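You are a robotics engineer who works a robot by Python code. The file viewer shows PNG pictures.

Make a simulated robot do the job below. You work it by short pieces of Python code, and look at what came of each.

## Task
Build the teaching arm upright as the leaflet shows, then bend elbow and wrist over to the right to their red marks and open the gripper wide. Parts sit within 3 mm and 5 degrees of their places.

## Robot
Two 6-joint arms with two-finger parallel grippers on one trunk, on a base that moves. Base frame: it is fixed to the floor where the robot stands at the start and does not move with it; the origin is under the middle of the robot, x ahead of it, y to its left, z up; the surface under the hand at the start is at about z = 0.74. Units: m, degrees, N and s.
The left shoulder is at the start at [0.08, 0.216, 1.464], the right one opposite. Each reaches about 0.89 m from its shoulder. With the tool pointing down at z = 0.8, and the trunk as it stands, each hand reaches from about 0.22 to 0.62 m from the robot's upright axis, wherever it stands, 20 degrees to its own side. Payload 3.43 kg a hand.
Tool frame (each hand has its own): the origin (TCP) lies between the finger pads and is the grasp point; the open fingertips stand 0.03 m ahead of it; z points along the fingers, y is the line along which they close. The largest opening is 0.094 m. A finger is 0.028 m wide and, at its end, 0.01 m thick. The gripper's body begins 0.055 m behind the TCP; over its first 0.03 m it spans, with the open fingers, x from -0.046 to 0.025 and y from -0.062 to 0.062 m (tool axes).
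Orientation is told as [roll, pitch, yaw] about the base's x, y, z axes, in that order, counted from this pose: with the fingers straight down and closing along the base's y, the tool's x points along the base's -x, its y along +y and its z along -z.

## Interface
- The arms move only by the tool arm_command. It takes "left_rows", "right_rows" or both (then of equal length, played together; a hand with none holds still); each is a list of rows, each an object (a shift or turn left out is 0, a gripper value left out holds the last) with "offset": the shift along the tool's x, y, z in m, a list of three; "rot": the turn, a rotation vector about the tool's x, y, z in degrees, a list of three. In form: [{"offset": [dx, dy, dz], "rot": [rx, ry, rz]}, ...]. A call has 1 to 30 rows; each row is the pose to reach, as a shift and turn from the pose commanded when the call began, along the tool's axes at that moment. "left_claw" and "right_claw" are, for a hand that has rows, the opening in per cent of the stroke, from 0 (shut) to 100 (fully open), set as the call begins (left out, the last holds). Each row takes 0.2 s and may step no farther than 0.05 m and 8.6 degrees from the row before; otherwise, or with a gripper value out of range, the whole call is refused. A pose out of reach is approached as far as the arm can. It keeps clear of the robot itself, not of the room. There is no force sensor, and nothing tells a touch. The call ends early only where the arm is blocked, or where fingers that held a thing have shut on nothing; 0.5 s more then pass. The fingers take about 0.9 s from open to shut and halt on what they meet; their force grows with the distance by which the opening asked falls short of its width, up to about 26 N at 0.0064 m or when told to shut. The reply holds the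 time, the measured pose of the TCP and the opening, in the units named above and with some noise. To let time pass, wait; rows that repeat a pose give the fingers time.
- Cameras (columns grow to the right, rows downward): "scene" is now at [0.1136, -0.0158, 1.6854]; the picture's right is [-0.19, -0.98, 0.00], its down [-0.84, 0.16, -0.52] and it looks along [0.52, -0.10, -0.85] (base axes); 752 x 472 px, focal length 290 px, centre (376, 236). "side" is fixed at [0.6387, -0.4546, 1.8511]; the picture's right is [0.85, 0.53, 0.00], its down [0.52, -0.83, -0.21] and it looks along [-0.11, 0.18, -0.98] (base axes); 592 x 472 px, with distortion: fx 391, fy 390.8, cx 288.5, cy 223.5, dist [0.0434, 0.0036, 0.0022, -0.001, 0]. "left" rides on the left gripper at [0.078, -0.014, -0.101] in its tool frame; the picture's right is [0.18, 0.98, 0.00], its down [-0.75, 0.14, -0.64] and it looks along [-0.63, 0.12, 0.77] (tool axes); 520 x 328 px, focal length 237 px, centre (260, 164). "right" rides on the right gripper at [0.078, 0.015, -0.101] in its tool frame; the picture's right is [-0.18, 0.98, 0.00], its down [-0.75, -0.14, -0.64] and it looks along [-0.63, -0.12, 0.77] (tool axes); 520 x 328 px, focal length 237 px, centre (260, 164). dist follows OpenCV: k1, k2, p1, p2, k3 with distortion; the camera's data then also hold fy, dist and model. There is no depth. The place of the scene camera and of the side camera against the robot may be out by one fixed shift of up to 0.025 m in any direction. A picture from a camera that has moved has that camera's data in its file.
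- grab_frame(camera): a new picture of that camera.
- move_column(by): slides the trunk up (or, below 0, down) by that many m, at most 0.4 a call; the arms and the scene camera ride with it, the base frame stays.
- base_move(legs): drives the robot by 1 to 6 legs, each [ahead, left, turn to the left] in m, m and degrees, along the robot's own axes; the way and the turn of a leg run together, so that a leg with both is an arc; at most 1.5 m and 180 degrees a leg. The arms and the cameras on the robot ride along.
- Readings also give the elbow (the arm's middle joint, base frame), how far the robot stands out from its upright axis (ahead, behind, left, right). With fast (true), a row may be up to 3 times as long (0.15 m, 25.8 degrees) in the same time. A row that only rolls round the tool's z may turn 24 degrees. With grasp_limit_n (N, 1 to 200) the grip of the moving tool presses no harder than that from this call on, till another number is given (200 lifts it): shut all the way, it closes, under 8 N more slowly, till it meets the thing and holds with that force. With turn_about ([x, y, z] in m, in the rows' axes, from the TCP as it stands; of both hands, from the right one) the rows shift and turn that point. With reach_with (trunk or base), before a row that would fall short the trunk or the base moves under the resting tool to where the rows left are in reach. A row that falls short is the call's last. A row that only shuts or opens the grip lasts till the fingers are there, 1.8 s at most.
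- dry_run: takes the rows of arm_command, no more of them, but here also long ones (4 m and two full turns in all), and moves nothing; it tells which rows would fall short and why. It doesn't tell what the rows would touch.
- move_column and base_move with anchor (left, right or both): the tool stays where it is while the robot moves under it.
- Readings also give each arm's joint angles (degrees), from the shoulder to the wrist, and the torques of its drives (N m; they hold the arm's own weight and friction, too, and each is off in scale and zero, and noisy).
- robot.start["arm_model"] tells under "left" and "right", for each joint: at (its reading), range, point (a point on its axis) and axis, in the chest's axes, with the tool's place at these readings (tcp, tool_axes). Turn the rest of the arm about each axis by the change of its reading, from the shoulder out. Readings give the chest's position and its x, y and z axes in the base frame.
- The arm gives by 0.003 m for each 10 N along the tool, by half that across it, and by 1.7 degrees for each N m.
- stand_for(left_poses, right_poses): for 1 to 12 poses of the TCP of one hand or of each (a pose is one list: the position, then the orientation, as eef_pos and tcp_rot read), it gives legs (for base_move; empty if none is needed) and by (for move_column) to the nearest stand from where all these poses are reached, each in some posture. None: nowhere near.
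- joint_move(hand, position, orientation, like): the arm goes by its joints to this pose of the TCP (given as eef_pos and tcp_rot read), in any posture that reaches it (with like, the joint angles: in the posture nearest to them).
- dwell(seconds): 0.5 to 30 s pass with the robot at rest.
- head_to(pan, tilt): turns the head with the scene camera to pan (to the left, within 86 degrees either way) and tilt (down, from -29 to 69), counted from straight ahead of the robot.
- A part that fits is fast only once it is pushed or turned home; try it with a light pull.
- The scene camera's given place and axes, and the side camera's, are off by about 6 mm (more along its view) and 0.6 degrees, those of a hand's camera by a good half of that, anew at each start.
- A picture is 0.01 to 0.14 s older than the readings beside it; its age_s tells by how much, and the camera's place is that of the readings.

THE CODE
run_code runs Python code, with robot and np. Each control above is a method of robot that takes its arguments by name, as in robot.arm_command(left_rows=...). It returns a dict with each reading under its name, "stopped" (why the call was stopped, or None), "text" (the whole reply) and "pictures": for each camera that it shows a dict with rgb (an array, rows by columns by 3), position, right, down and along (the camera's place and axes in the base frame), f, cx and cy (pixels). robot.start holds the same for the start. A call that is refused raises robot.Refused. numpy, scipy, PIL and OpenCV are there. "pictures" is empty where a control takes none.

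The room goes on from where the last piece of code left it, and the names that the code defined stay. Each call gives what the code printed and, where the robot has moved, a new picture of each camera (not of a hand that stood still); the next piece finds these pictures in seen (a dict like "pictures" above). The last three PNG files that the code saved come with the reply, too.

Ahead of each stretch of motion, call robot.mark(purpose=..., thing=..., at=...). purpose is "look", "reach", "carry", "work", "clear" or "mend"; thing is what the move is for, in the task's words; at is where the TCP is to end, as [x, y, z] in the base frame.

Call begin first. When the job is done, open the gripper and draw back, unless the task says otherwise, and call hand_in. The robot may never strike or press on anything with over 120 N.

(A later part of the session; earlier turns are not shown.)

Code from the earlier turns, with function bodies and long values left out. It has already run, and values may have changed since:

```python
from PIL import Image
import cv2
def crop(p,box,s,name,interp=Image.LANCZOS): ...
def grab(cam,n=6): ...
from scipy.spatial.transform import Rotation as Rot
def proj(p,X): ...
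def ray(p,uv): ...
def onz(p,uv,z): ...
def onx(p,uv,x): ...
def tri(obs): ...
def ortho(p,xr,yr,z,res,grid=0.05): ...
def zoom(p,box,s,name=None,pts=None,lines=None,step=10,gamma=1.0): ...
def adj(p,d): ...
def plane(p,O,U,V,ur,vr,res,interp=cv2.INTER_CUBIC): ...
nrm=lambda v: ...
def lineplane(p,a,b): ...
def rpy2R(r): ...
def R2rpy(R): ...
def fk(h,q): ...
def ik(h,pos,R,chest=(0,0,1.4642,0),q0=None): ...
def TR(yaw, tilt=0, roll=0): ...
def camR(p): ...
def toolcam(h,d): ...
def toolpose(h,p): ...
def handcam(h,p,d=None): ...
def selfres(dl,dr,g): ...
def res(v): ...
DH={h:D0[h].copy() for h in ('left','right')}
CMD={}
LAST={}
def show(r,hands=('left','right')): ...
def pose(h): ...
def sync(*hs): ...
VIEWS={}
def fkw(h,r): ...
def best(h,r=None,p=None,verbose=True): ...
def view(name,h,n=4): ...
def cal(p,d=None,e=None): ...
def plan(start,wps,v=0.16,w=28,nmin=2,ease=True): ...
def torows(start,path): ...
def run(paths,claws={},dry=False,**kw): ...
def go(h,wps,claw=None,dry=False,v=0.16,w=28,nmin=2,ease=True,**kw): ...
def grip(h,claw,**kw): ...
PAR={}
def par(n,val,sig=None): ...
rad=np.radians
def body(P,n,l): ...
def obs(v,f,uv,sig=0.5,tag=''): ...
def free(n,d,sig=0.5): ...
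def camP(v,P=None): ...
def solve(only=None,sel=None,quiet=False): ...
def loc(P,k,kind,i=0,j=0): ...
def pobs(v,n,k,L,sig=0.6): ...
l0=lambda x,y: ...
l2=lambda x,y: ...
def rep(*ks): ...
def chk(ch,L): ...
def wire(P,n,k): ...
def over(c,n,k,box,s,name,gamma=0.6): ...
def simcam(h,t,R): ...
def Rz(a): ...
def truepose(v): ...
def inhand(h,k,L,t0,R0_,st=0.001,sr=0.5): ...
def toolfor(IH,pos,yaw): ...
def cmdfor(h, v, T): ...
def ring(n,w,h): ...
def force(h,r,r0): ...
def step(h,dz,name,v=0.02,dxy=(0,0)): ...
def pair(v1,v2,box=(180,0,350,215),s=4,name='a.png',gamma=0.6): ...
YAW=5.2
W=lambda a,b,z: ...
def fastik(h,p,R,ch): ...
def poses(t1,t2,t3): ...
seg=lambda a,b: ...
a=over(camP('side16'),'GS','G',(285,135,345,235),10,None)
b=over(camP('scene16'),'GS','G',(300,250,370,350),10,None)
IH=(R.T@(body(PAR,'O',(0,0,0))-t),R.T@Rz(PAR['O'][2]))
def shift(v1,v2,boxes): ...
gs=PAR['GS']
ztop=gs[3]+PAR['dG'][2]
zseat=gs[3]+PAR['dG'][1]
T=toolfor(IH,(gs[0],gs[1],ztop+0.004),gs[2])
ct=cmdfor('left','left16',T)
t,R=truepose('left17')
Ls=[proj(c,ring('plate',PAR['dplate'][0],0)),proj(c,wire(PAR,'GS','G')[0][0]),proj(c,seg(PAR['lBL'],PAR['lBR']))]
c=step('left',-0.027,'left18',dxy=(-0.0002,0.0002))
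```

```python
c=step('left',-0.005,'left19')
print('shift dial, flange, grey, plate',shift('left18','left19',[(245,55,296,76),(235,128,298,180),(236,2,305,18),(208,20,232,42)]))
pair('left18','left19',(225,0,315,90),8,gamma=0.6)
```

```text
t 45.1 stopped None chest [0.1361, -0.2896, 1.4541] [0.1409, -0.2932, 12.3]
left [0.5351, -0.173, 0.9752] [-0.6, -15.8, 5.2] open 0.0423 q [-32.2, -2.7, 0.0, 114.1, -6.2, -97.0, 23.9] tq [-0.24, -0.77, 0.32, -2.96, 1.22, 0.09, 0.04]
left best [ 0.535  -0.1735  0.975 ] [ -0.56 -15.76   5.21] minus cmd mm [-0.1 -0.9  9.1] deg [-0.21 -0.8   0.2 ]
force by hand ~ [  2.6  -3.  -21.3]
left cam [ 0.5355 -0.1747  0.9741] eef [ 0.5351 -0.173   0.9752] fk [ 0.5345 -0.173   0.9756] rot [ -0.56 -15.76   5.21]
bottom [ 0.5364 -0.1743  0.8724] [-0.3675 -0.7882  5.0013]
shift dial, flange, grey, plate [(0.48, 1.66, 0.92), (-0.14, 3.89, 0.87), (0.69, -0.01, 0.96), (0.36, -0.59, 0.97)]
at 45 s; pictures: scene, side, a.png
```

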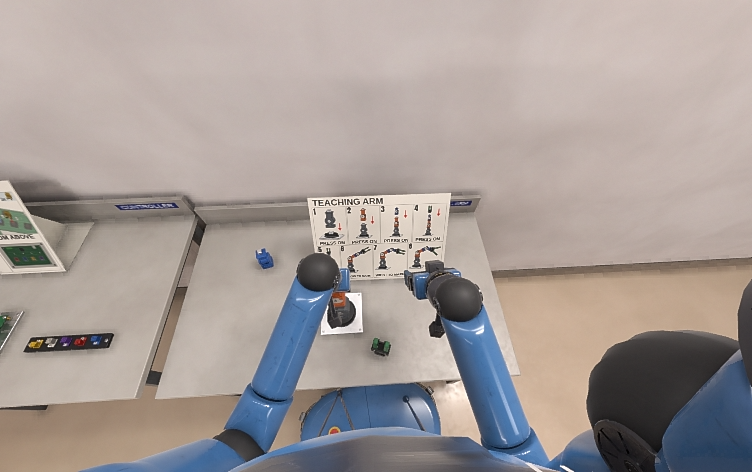

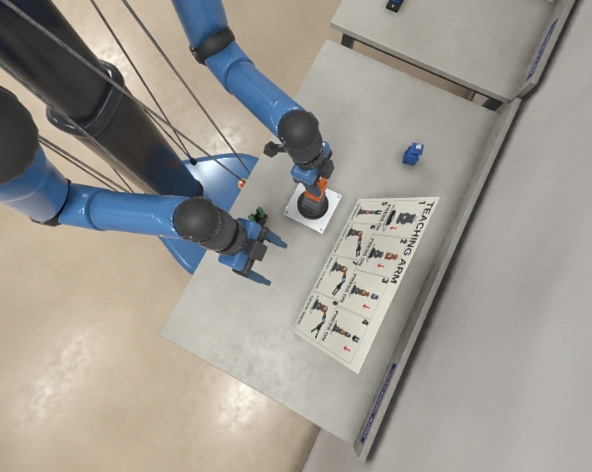

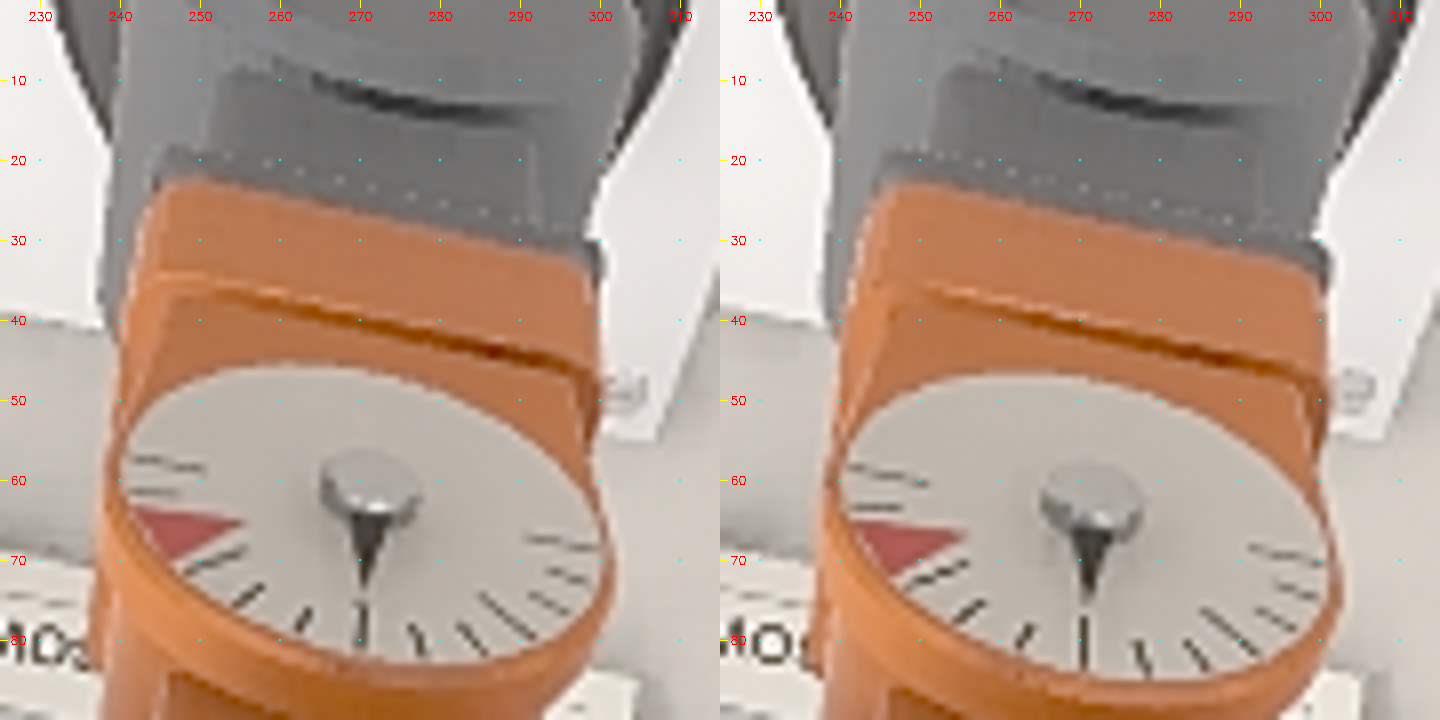

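```python
robot.mark(purpose='work',thing='orange elbow part: light pull to check the fit',at=[0.5357,-0.1735,0.978])
c=step('left',0.0152,'left20',v=0.03)
print('shift dial, flange, grey, plate',shift('left19','left20',[(245,55,296,76),(235,128,298,180),(236,2,305,18),(208,20,232,42)]))
pair('left19','left20',(225,0,315,90),8,gamma=0.6)
```

```text
t 46.2 stopped None chest [0.1391, -0.2885, 1.4537] [0.1409, -0.2932, 12.3]
left [0.5351, -0.1729, 0.9752] [-0.4, -15.5, 5.1] open 0.042 q [-32.4, -2.8, 0.0, 114.5, -6.2, -97.5, 24.0] tq [0.72, 9.06, 0.39, 5.73, -0.49, 0.83, -0.07]
left best [ 0.5342 -0.1737  0.9749] [ -0.49 -15.4    5.12] minus cmd mm [-0.9 -1.1 -6.1] deg [-0.18 -0.44  0.13]
force by hand ~ [1.9 1.7 4.4]
left cam [ 0.5334 -0.1753  0.974 ] eef [ 0.5351 -0.1729  0.9752] fk [ 0.5341 -0.1729  0.9755] rot [ -0.49 -15.4    5.12]
bottom [ 0.535  -0.1744  0.8723] [-0.3043 -0.4285  4.9331]
shift dial, flange, grey, plate [(-0.29, 0.45, 0.94), (-0.17, -0.06, 0.98), (-0.4, 0.97, 0.97), (-0.33, 1.25, 0.97)]
at 46 s; pictures: scene, side, a.png
```

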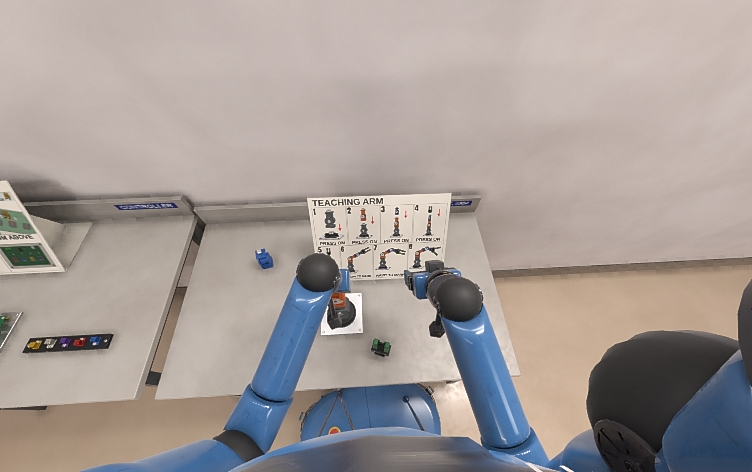

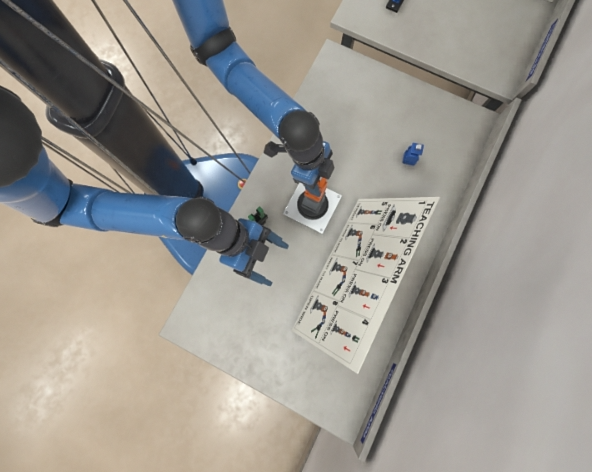

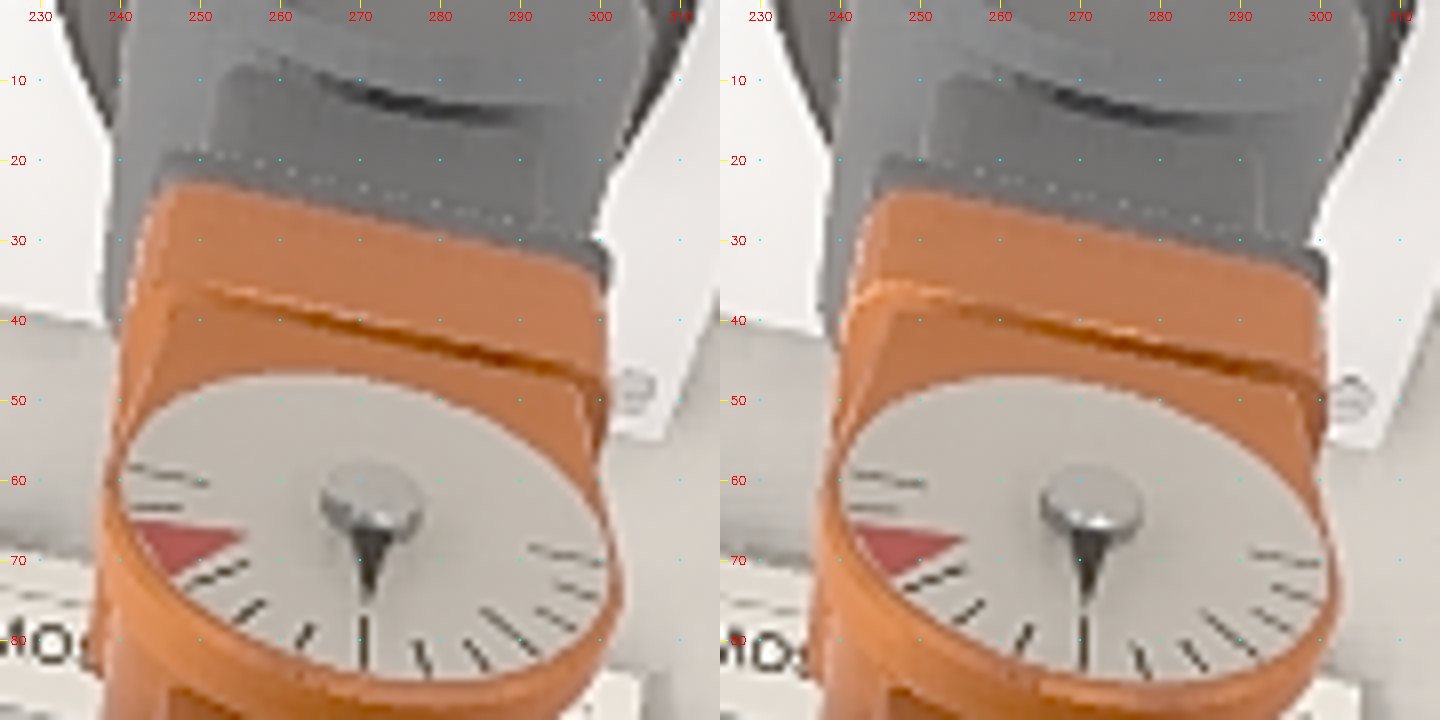

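```python
t,R=CMD['left'];t=t+[0,0,-0.003]
park=(0.53,0.05,1.0)
robot.mark(purpose='clear',thing='orange elbow part',at=list(park))
r=run({'left':[(t,R)]},{'left':72})
if r['left_opening']>0.06:
    r=go('left',[(t+[-0.035,-0.002,0.052],TR(5,18)),((0.505,-0.09,1.03),TR(-4,22)),(park,TR(-22,25))])
    if not r['stopped']:
        robot.mark(purpose='reach',thing='blue wrist part',at=[0.703,0.104,0.783])
        r=robot.base_move(legs=[[-0.0445,0.1665,-20.0]]);show(r)
        for h in ('left','right'): view(h+'21',h);CMD[h]=VIEWS[h+'21']['T']
        view('scene21','scene');view('side21','side')
```

```text
t 47.0 stopped None chest [0.1394, -0.2885, 1.4541] [0.1409, -0.2931, 12.3]
left [0.5363, -0.1731, 0.9749] [-0.5, -15.0, 5.1] open 0.0679 q [-32.2, -2.6, 0.0, 114.3, -6.0, -97.8, 23.9] tq [0.23, 5.93, 0.5, 3.57, 0.12, 0.36, -0.01]
left best [ 0.5352 -0.1727  0.9747] [ -0.53 -15.     5.17] minus cmd mm [ 0.1 -0.1 -3.4] deg [-0.25 -0.05  0.16]
t 49.8 stopped None chest [0.1389, -0.2884, 1.4541] [0.1408, -0.2931, 12.3]
left [0.5304, 0.0493, 0.9987] [0.1, -24.9, -22.0] open 0.0679 q [15.4, -4.8, 0.0, 118.5, 18.7, -96.4, -44.4] tq [0.29, 4.87, 0.51, 3.49, 0.64, 0.5, 0.0]
left best [0.5301 0.05   0.9975] [  0.12 -24.91 -22.05] minus cmd mm [ 0.1 -0.  -2.5] deg [ 0.13  0.04 -0.  ]
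t 52.1 stopped None chest [0.0888, -0.1236, 1.4554] [0.0894, -0.1251, -7.7]
left [0.5706, 0.0633, 0.9979] [-0.1, -25.1, -41.4] open 0.0679 q [15.5, -5.0, 0.0, 118.6, 18.8, -96.4, -44.3] tq [-0.16, 5.19, 0.42, 3.72, 0.71, 0.5, -0.01]
right [0.4333, -0.3637, 1.0331] [0.1, -34.8, -10.7] open 0.0751 q [-9.6, -26.4, 0.0, 138.8, -7.2, -78.3, 11.9] tq [0.06, 1.49, -0.05, 7.74, -0.16, 0.51, -0.07]
left cam [0.5705 0.0641 0.9974] eef [0.5706 0.0633 0.9979] fk [0.5698 0.0631 0.9986] rot [ -0.1  -25.   -41.49]
right cam [ 0.4341 -0.3655  1.0309] eef [ 0.4333 -0.3637  1.0331] fk [ 0.4331 -0.3643  1.0333] rot [  0.09 -34.83 -10.8 ]
at 52 s; pictures: scene, right, left, side
```

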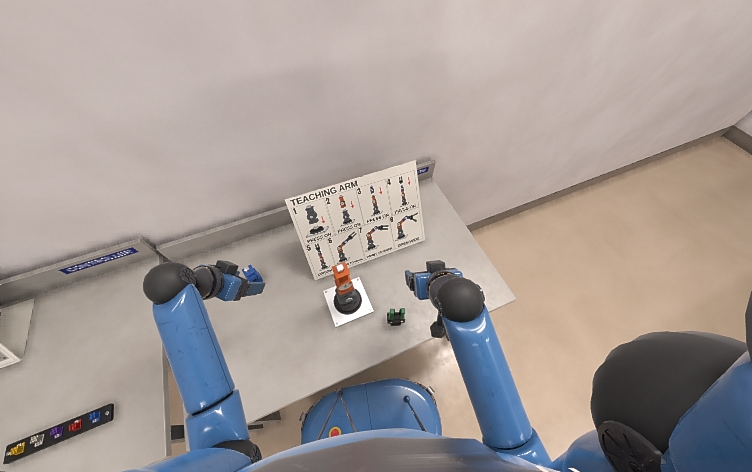

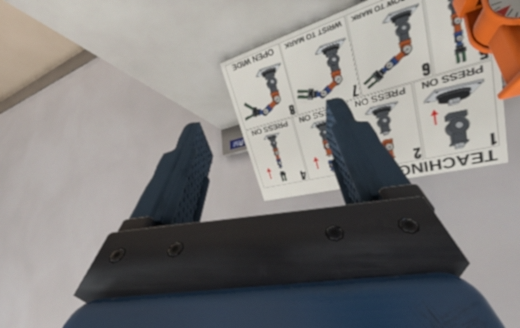

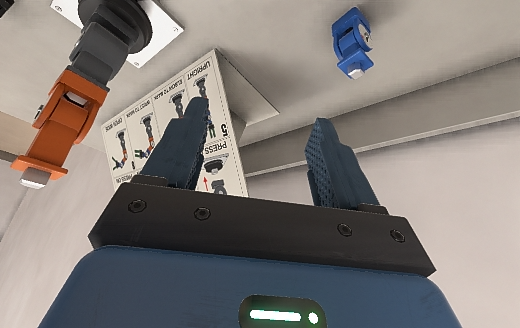

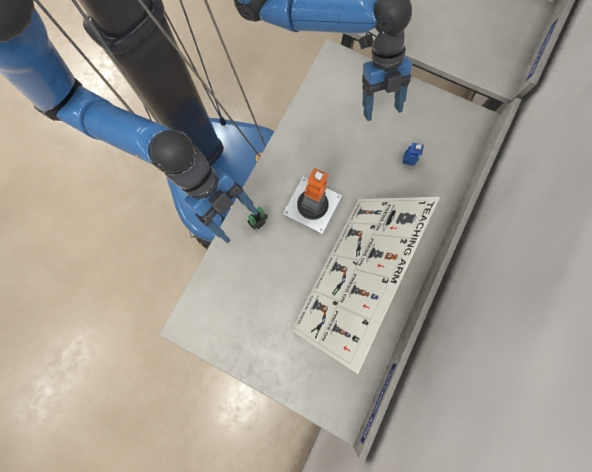

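```python
par('OS',[0.5354,-0.1738,rad(5.2),0.8745],[0.001,0.001,rad(0.3),0.002])
c=camP('left21')
Ls=list(proj(c,wire(PAR,'OS','O')[0]))+list(proj(c,wire(PAR,'GS','G')[0]))
a=zoom(c,(0,0,160,195),5,lines=Ls,gamma=0.6);b=zoom(c,(0,0,160,195),5,gamma=0.55)
Image.fromarray(np.hstack([a,b])).save('a.png')
over(c,'B','B',(315,0,390,90),10,'b.png',0.8)
ch=(0.0888,-0.1236,1.4554,-7.7);b_=PAR['B']
for tl in (20,25,30):
    chk(ch,[('blue deep','left',(b_[0],b_[1],0.783),TR(-71.5,tl)),('blue mid','left',(b_[0],b_[1],0.80),TR(-71.5,tl)),('hov','left',W(-0.01,0.05,1.065),TR(5.2,tl)),('hov','left',W(0,0,1.05),TR(5.2,tl))])
```

```text
(0.0888, -0.1236, 1.4554, -7.7)
   blue deep [ 18.2  39.8   0.   12.5  25.3 -51.6 -97.7] 3.0 elbow [0.45 0.13 1.2 ]
   blue mid [ 18.3  32.8   0.   29.9  22.6 -61.8 -92.7] 0.0 elbow [0.42 0.12 1.17]
   hov [ -32.     2.8    0.   124.3  -15.1 -112.    37.3] 0.0 elbow [0.24 0.04 1.1 ]
   hov [ -36.3    8.     0.   114.8  -15.9 -108.7   42.2] 0.0 elbow [0.26 0.02 1.1 ]
(0.0888, -0.1236, 1.4554, -7.7)
   blue deep [  20.    39.2    0.    12.5   31.5  -52.1 -103.3] 5.5 elbow [0.45 0.13 1.2 ]
   blue mid [ 20.2  34.2   0.   25.8  28.8 -60.6 -98.6] 0.0 elbow [0.43 0.13 1.18]
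   hov [ -34.1    0.6    0.   125.5  -18.9 -107.5   38.3] 0.0 elbow [0.23 0.05 1.09]
   hov [ -38.3    5.9    0.   116.   -19.9 -104.8   43.1] 0.0 elbow [0.25 0.03 1.1 ]
(0.0888, -0.1236, 1.4554, -7.7)
   blue deep [  21.7   38.5    0.    12.5   37.3  -52.9 -108.5] 9.0 elbow [0.44 0.14 1.2 ]
   blue mid [  22.1   39.8    0.    12.5   36.9  -56.1 -108. ] 0.1 elbow [0.45 0.14 1.2 ]
   hov [ -36.2   -1.7    0.   126.4  -22.8 -102.9   39.6] 0.0 elbow [0.22 0.06 1.09]
   hov [ -40.3    4.     0.   116.9  -24.  -100.8   44.4] 0.0 elbow [0.24 0.03 1.1 ]
at 52 s; pictures: a.png, b.png
```

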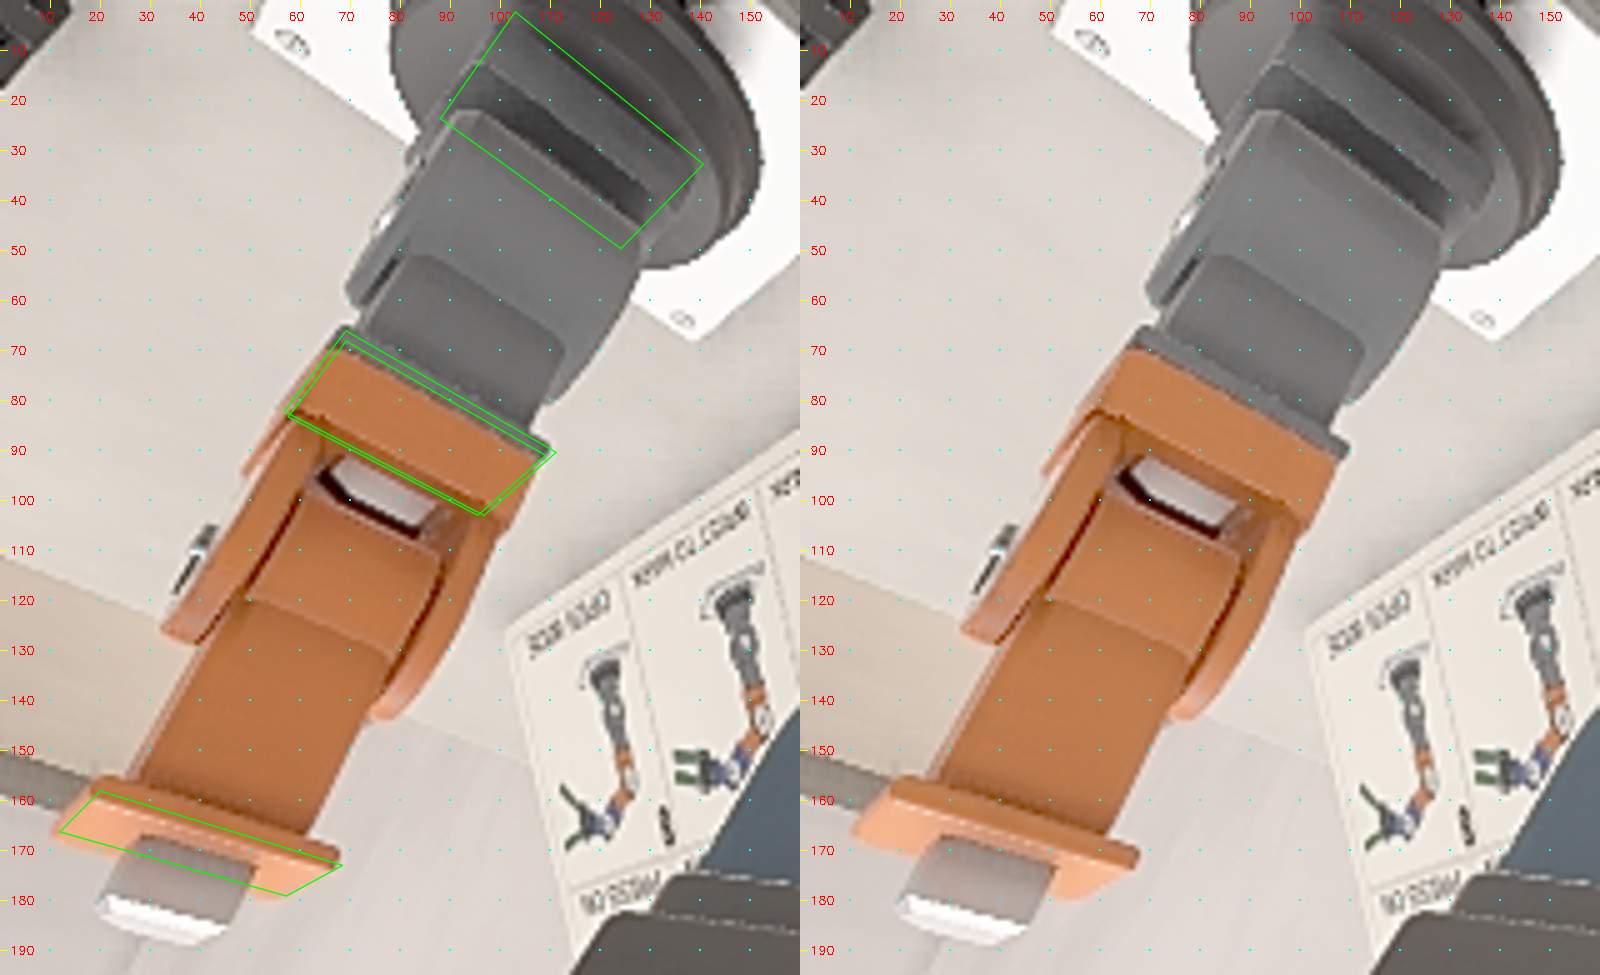

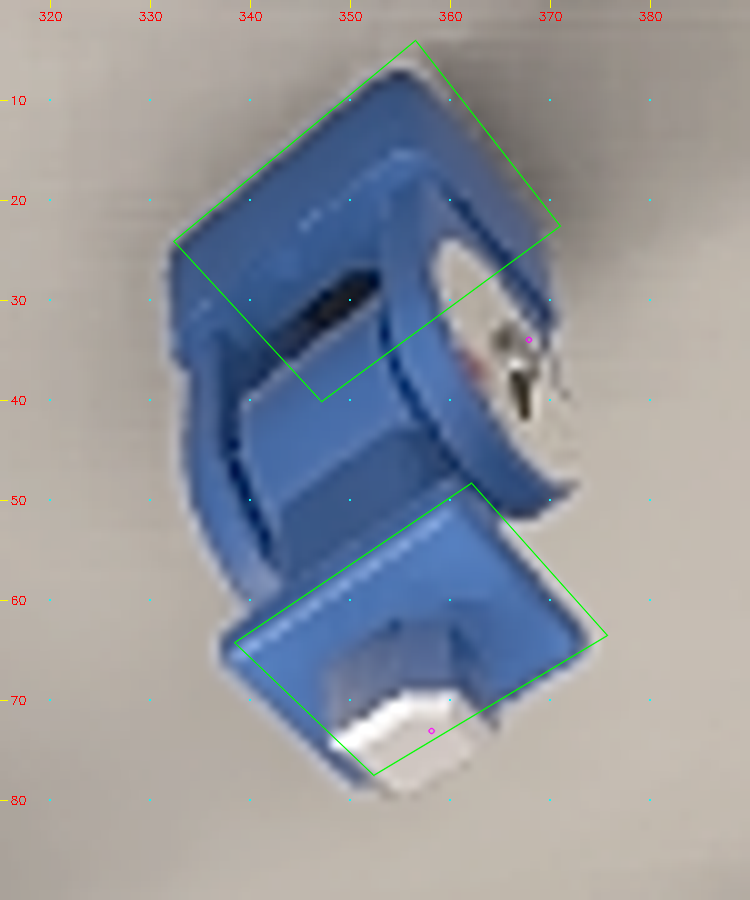

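```python
pobs('left21','OS','O',[('fl',-1,1,(18,158.3)),('fl',1,1,(68,173)),('fl',1,-1,(56.3,179.8)),('fl',-1,-1,(9.8,166.3))],0.7)
pobs('left21','B','B',[('fl',-1,-1,(361,50.3)),('fl',-1,1,(374,64.8)),('fl',1,-1,(337,65.5)),('fl',1,1,(351,79.3)),('hub',0,0,(366.8,35.3))],0.6)
for uv,(i,j) in [((138.8,68.3),(1,-1)),((50.3,6),(-1,-1))]:
    obs('left21',lambda P,i=i,j=j:body(P,'plate',(i*P['dplate'][0],j*P['dplate'][0],0)),uv,0.5,'pl')
solve();rep('OS','GS','B','dB','dO','zt','c_left','e_left21')
b_=PAR['B'];yb=np.degrees(b_[2]);Rb=TR(yb,20)
hinge=body(PAR,'B',(0,0,PAR['dB'][5]));gB=hinge-0.015*Rb[:,2];pre=hinge-0.075*Rb[:,2]
wp=[((0.655,0.115,0.92),TR(-62,22)),(pre,Rb)]
print(gB,pre)
r=go('left',wp+[(gB,Rb)],dry=True)
if 'every row' in r['text']:
    robot.mark(purpose='reach',thing='blue wrist part',at=[float(x) for x in gB])
    r=go('left',wp);c=view('left22','left');over(c,'B','B',(200,20,330,170),6,'a.png',0.8)
```

```text
rms 0.5719305833734982
  outlier right8 peg0c [340.3  27. ] [ 0.3 -1.1]
OS [ 0.5345 -0.1737  5.2054  0.8748]
GS [ 0.5353 -0.1739  5.163   0.7676]
B [  0.7028   0.1036 -71.6814]
dB [0.0155 0.0778 0.0928 0.0179 0.0186 0.0411]
dO [0.0186 0.1076 0.1239 0.0206 0.0217 0.0442]
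zt [0.7391]
c_left [ 0.0029 -0.001  -0.0059 -0.001   0.0709  0.0334]
e_left21 [ 0.      0.0005 -0.0002  0.0172  0.0164  0.0336]
[0.7012 0.1084 0.7943] [0.6948 0.1279 0.8507]
11 rows every row is in reach
t 54.4 stopped None chest [0.0892, -0.1241, 1.455] [0.0894, -0.1254, -7.7]
left [0.6963, 0.1254, 0.8499] [0.2, -20.0, -71.7] open 0.0679 q [21.3, 24.8, 0.0, 54.0, 20.4, -77.7, -89.3] tq [-0.52, 11.43, 0.35, 3.5, 0.53, 0.19, 0.01]
left best [0.6962 0.1259 0.8497] [  0.17 -20.01 -71.69] minus cmd mm [ 1.4 -2.1 -1. ] deg [ 0.04 -0.15  0.05]
left cam [0.696  0.1254 0.848 ] eef [0.6963 0.1254 0.8499] fk [0.6963 0.1268 0.8511] rot [  0.17 -20.01 -71.69]
at 54 s; pictures: scene, left, side, a.png
```

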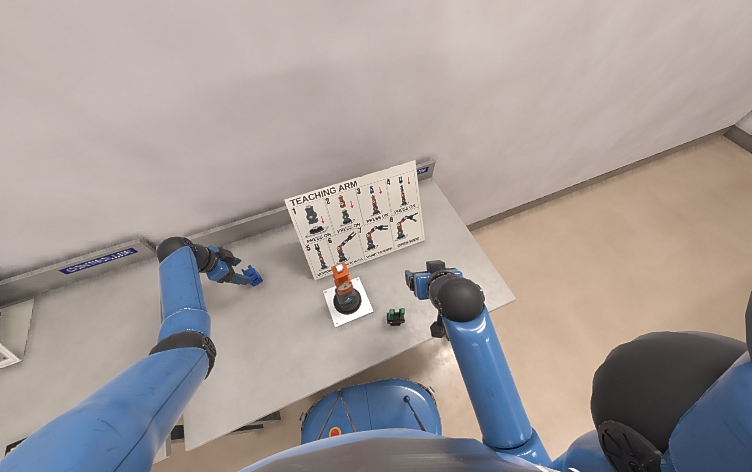

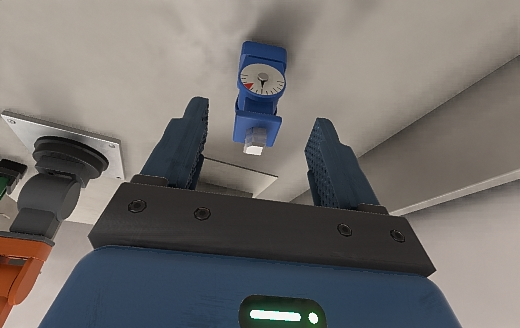

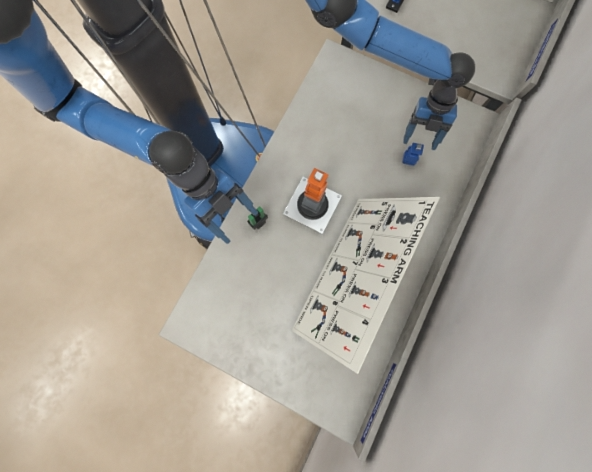

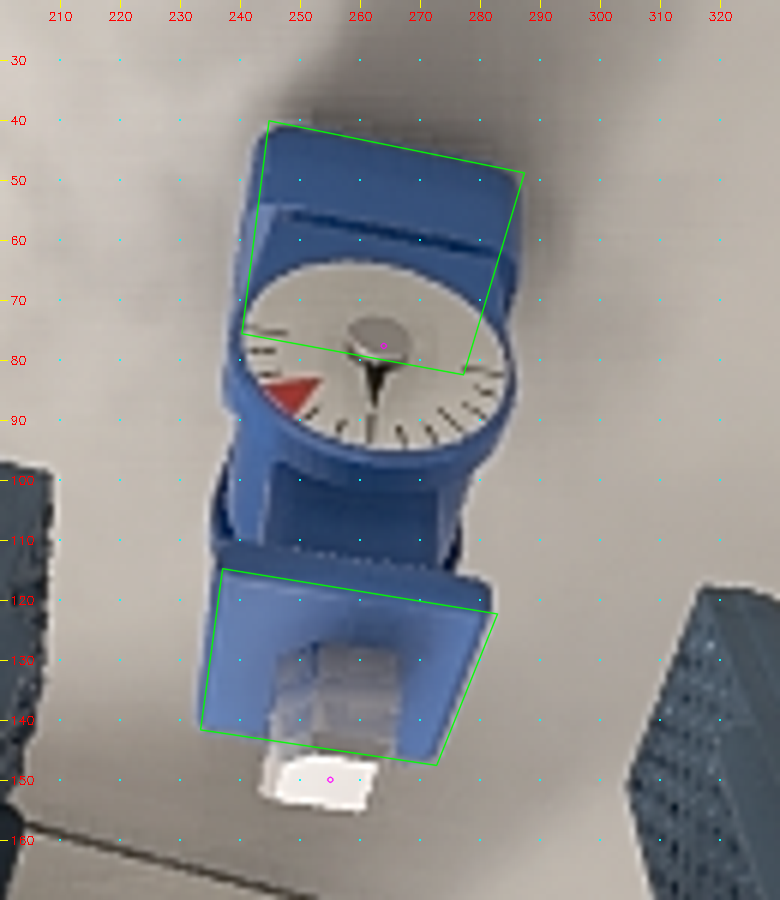

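```python
pobs('left22','B','B',[('fl',-1,-1,(236.2,115.3)),('fl',-1,1,(282,122.5)),('fl',1,1,(272.3,147.8)),('fl',1,-1,(232.6,142)),('hub',0,0,(263.1,76.6)),('bot',-1,-1,(243.5,39.8)),('bot',-1,1,(286.3,48.5)),('peg',0,0,(254.6,150.2))],0.5)
solve();rep('B','dB','zt','c_left','e_left22')
b_=PAR['B'];yb=np.degrees(b_[2]);Rb=TR(yb,20)
hinge=body(PAR,'B',(0,0,PAR['dB'][5]));gB=hinge-0.015*Rb[:,2]
ct=cmdfor('left','left22',(gB,Rb))
r=go('left',[ct],v=0.08)
c=view('left23','left');t,R=truepose('left23');print('hinge in tool',R.T@(hinge-t))
over(c,'B','B',(190,40,340,215),6,'a.png',0.7)
zoom(VIEWS['left22'],(0,100,140,300),5,'b.png',gamma=0.5);
```

```text
rms 0.5663890918286207
  outlier right8 peg0c [340.3  27. ] [ 0.3 -1.1]
B [  0.7024   0.1037 -71.4596]
dB [0.0155 0.0782 0.0931 0.0179 0.0187 0.0408]
zt [0.7392]
c_left [ 0.0029 -0.001  -0.0059 -0.0145  0.0981  0.0297]
e_left22 [ 0.0002 -0.     -0.      0.0028 -0.014  -0.0022]
t 56.1 stopped None chest [0.0893, -0.1241, 1.4549] [0.0894, -0.1254, -7.7]
left [0.6989, 0.1102, 0.7951] [-0.2, -19.9, -71.6] open 0.0679 q [19.2, 32.5, 0.0, 29.9, 22.6, -61.9, -93.7] tq [-0.11, 12.19, 0.36, 2.84, 0.68, 0.09, 0.04]
left best [0.699  0.1094 0.7952] [ -0.11 -19.93 -71.61] minus cmd mm [-0.1 -1.2  0.1] deg [ 0.08 -0.05 -0.14]
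left cam [0.6982 0.1089 0.7939] eef [0.6989 0.1102 0.7951] fk [0.6998 0.1092 0.7967] rot [ -0.11 -19.93 -71.61]
hinge in tool [-0.0009  0.0014  0.0165]
at 56 s; pictures: scene, left, side, a.png, b.png
```

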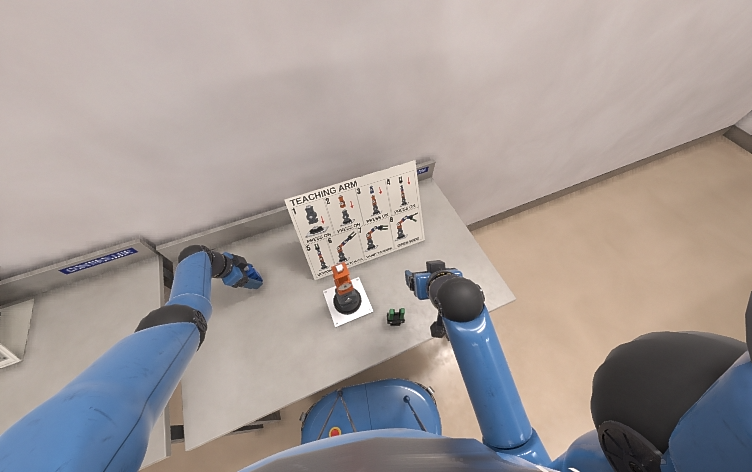

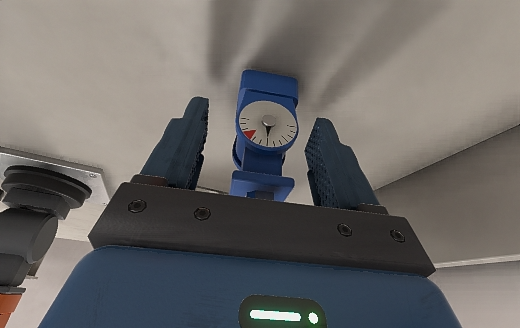

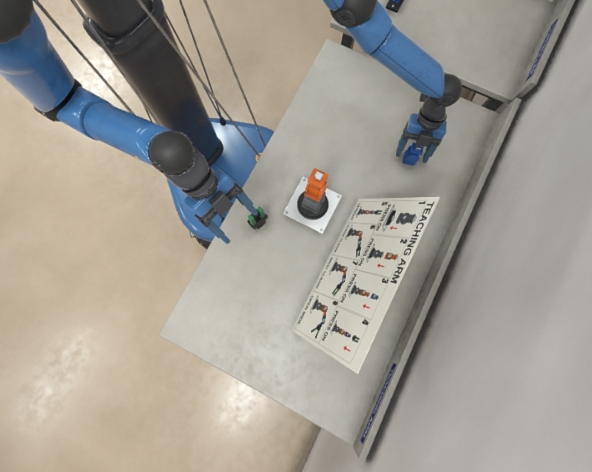

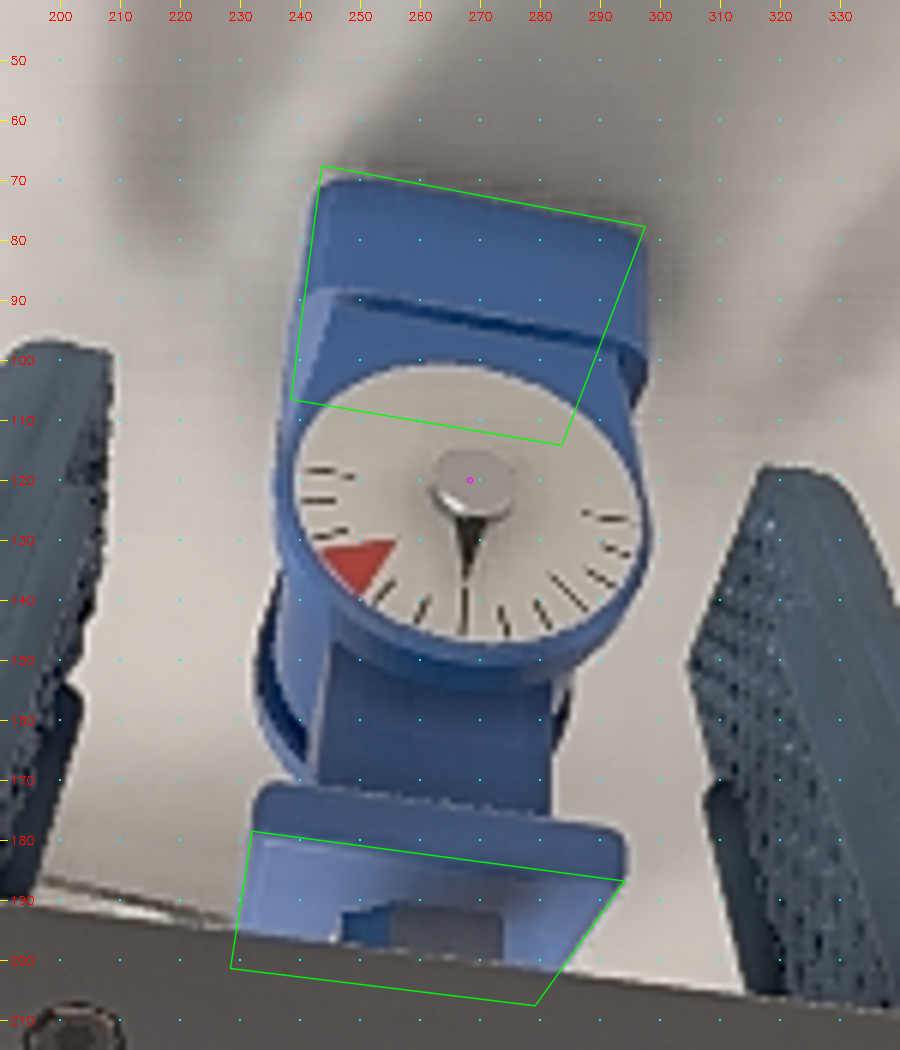

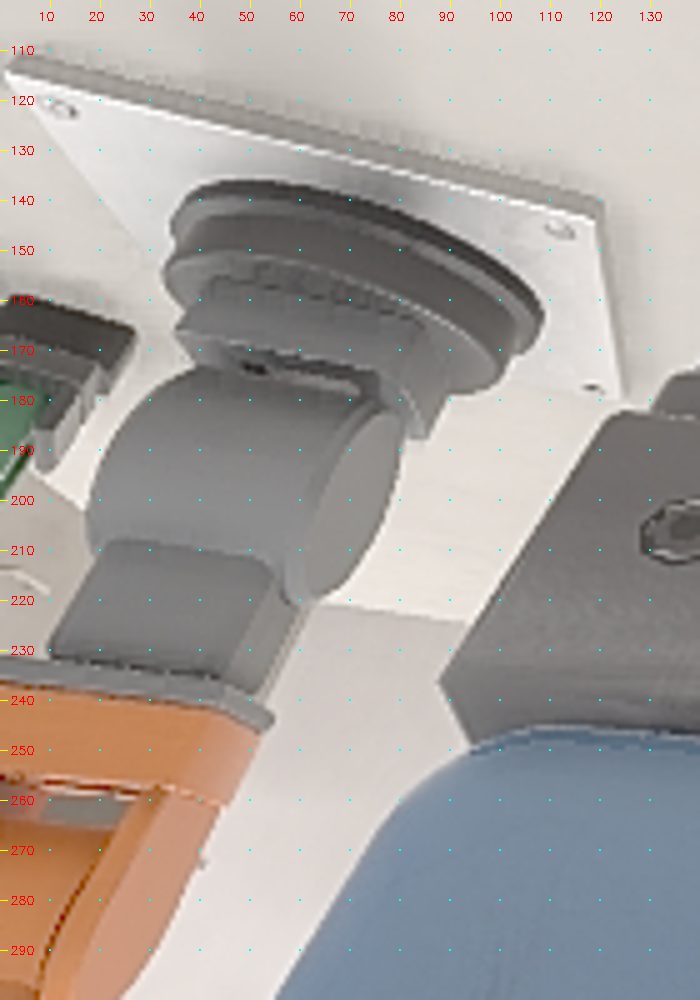

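```python
pobs('left23','B','B',[('fl',-1,-1,(231.7,179)),('fl',-1,1,(294.3,187.3)),('hub',0,0,(268.8,120.0)),('bot',-1,-1,(243.3,68.3)),('bot',-1,1,(297.8,78.3))],0.5)
solve();rep('B','dB','zt','e_left23')
t,R=truepose('left23');hinge=body(PAR,'B',(0,0,PAR['dB'][5]));dy=(R.T@(hinge-t))[1];print(R.T@(hinge-t))
IH=(R.T@(body(PAR,'B',(0,0,0))-t)-[0,dy,0],R.T@Rz(PAR['B'][2]))
r=run({'left':[(CMD['left'][0]+R[:,1]*dy,CMD['left'][1])]*3},{'left':0})
c=view('left24','left')
def overIH(v,k,box,s,name,gamma=0.7):
    h=VIEWS[v]['cam'];tc=toolcam(h,DH[h]);P=dict(PAR);P['_']=np.zeros(4);L,pp=wire(P,'_',k)
    f=lambda X:proj(tc,X@IH[1].T+IH[0])
    return zoom(VIEWS[v],box,s,name,pts=f(pp),lines=f(L),gamma=gamma)
overIH('left24','B',(190,40,340,215),6,'a.png');
```

```text
rms 0.5620627719795934
  outlier right8 peg0c [340.3  27. ] [ 0.3 -1.1]
B [  0.7024   0.1036 -71.4492]
dB [0.0155 0.0779 0.0929 0.0179 0.0188 0.0404]
zt [0.7394]
e_left23 [-0.     -0.     -0.0002  0.0002  0.0027 -0.0005]
[-0.001   0.0014  0.0166]
t 57.3 stopped None chest [0.0894, -0.124, 1.4549] [0.0894, -0.1254, -7.7]
left [0.7011, 0.1102, 0.7948] [-0.3, -19.9, -71.6] open 0.0358 q [19.3, 33.6, 0.0, 27.6, 22.8, -61.1, -94.2] tq [-0.7, 12.27, 0.27, 2.99, 0.65, 0.19, 0.0]
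left best [0.7003 0.1102 0.7944] [ -0.33 -19.91 -71.56] minus cmd mm [-0.2 -0.9 -0.7] deg [ 0.04  0.16 -0.17]
left cam [0.6993 0.1103 0.793 ] eef [0.7011 0.1102 0.7948] fk [0.7004 0.1102 0.7955] rot [ -0.33 -19.91 -71.56]
at 57 s; pictures: scene, left, side, a.png
```

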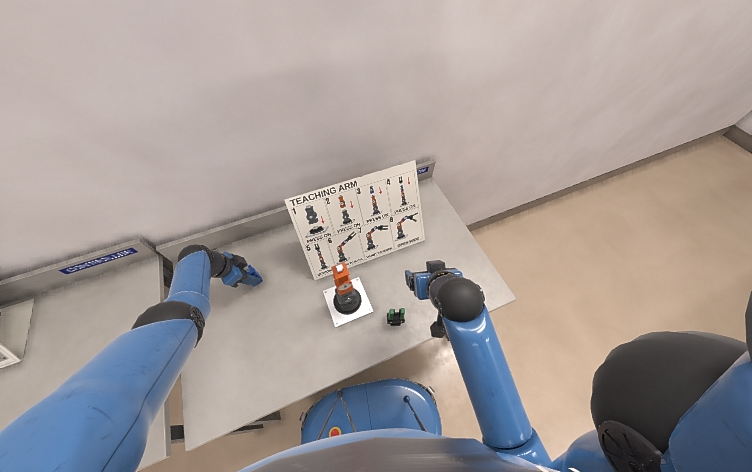

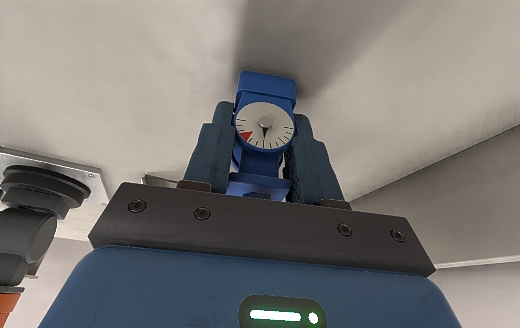

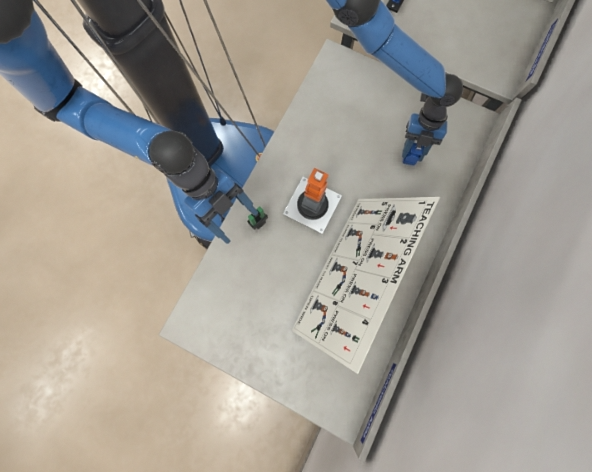

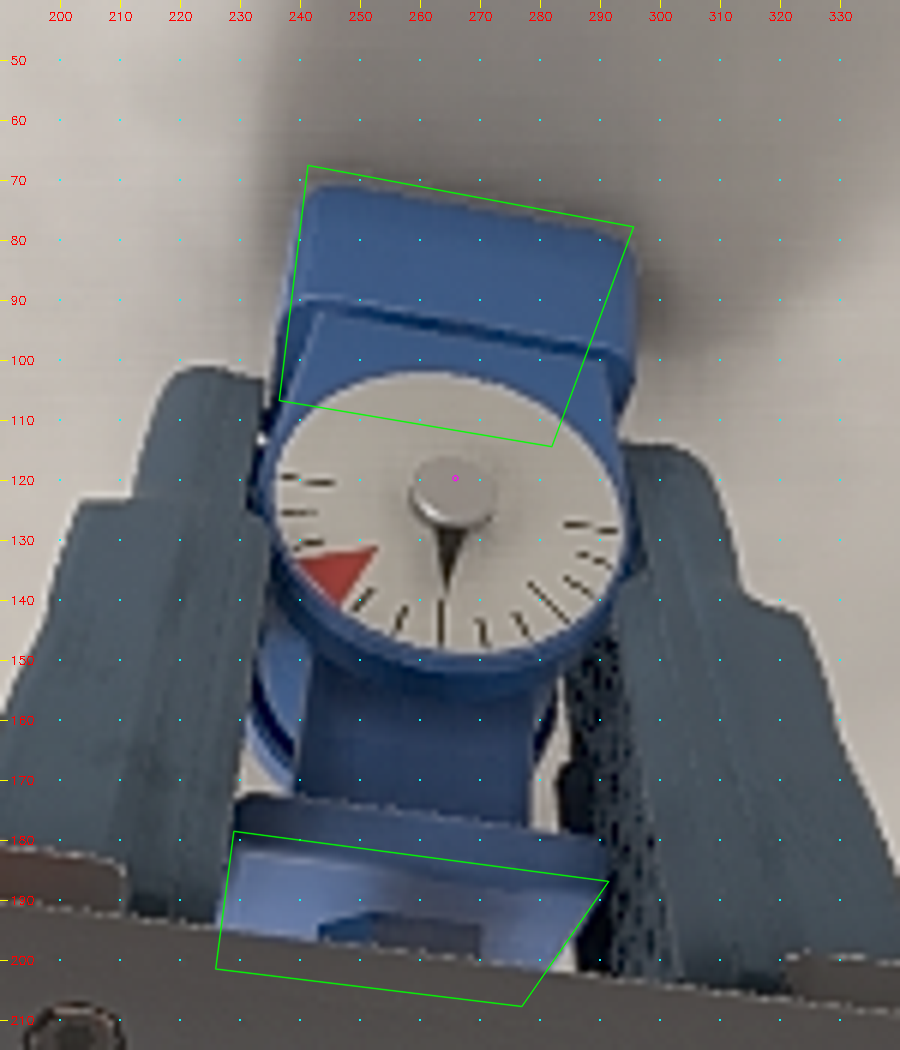

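```python
t,R=CMD['left']
wp=[(t+[-0.008,0,0.045],R),((0.63,0.05,0.98),TR(-36,20)),((0.56,-0.05,1.055),TR(-10,20)),(W(0,0.042,1.068),TR(YAW,20))]
r=go('left',wp,dry=True,w=32)
if 'every row' in r['text']:
    robot.mark(purpose='carry',thing='blue wrist part',at=[0.53,-0.174,1.037])
    r=go('left',wp,w=32)
    c=view('left25','left');view('right25','right');view('side25','side')
    a=over(c,'OS','O',(160,30,310,205),5,None,0.8);b=overIH('left25','B',(160,30,310,205),5,None)
    Image.fromarray(np.hstack([a,b])).save('a.png')
```

```text
17 rows every row is in reach
t 61.2 stopped None chest [0.0891, -0.1241, 1.455] [0.0894, -0.1254, -7.7]
left [0.5317, -0.1316, 1.0683] [0.1, -20.1, 5.2] open 0.0361 q [-31.7, 4.9, 0.0, 122.7, -15.2, -112.4, 37.0] tq [-0.38, 7.31, 0.26, 3.46, -0.07, 0.39, 0.0]
left best [ 0.5312 -0.1321  1.0684] [  0.08 -20.08   5.2 ] minus cmd mm [-0.3  0.1  0.4] deg [ 0.08 -0.07  0.03]
left cam [ 0.5309 -0.1325  1.0676] eef [ 0.5317 -0.1316  1.0683] fk [ 0.5311 -0.1321  1.0692] rot [  0.08 -20.08   5.2 ]
right cam [ 0.4333 -0.3662  1.031 ] eef [ 0.4342 -0.365   1.0316] fk [ 0.4334 -0.3645  1.0327] rot [  0.11 -34.82 -10.82]
at 61 s; pictures: scene, left, side, a.png
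```

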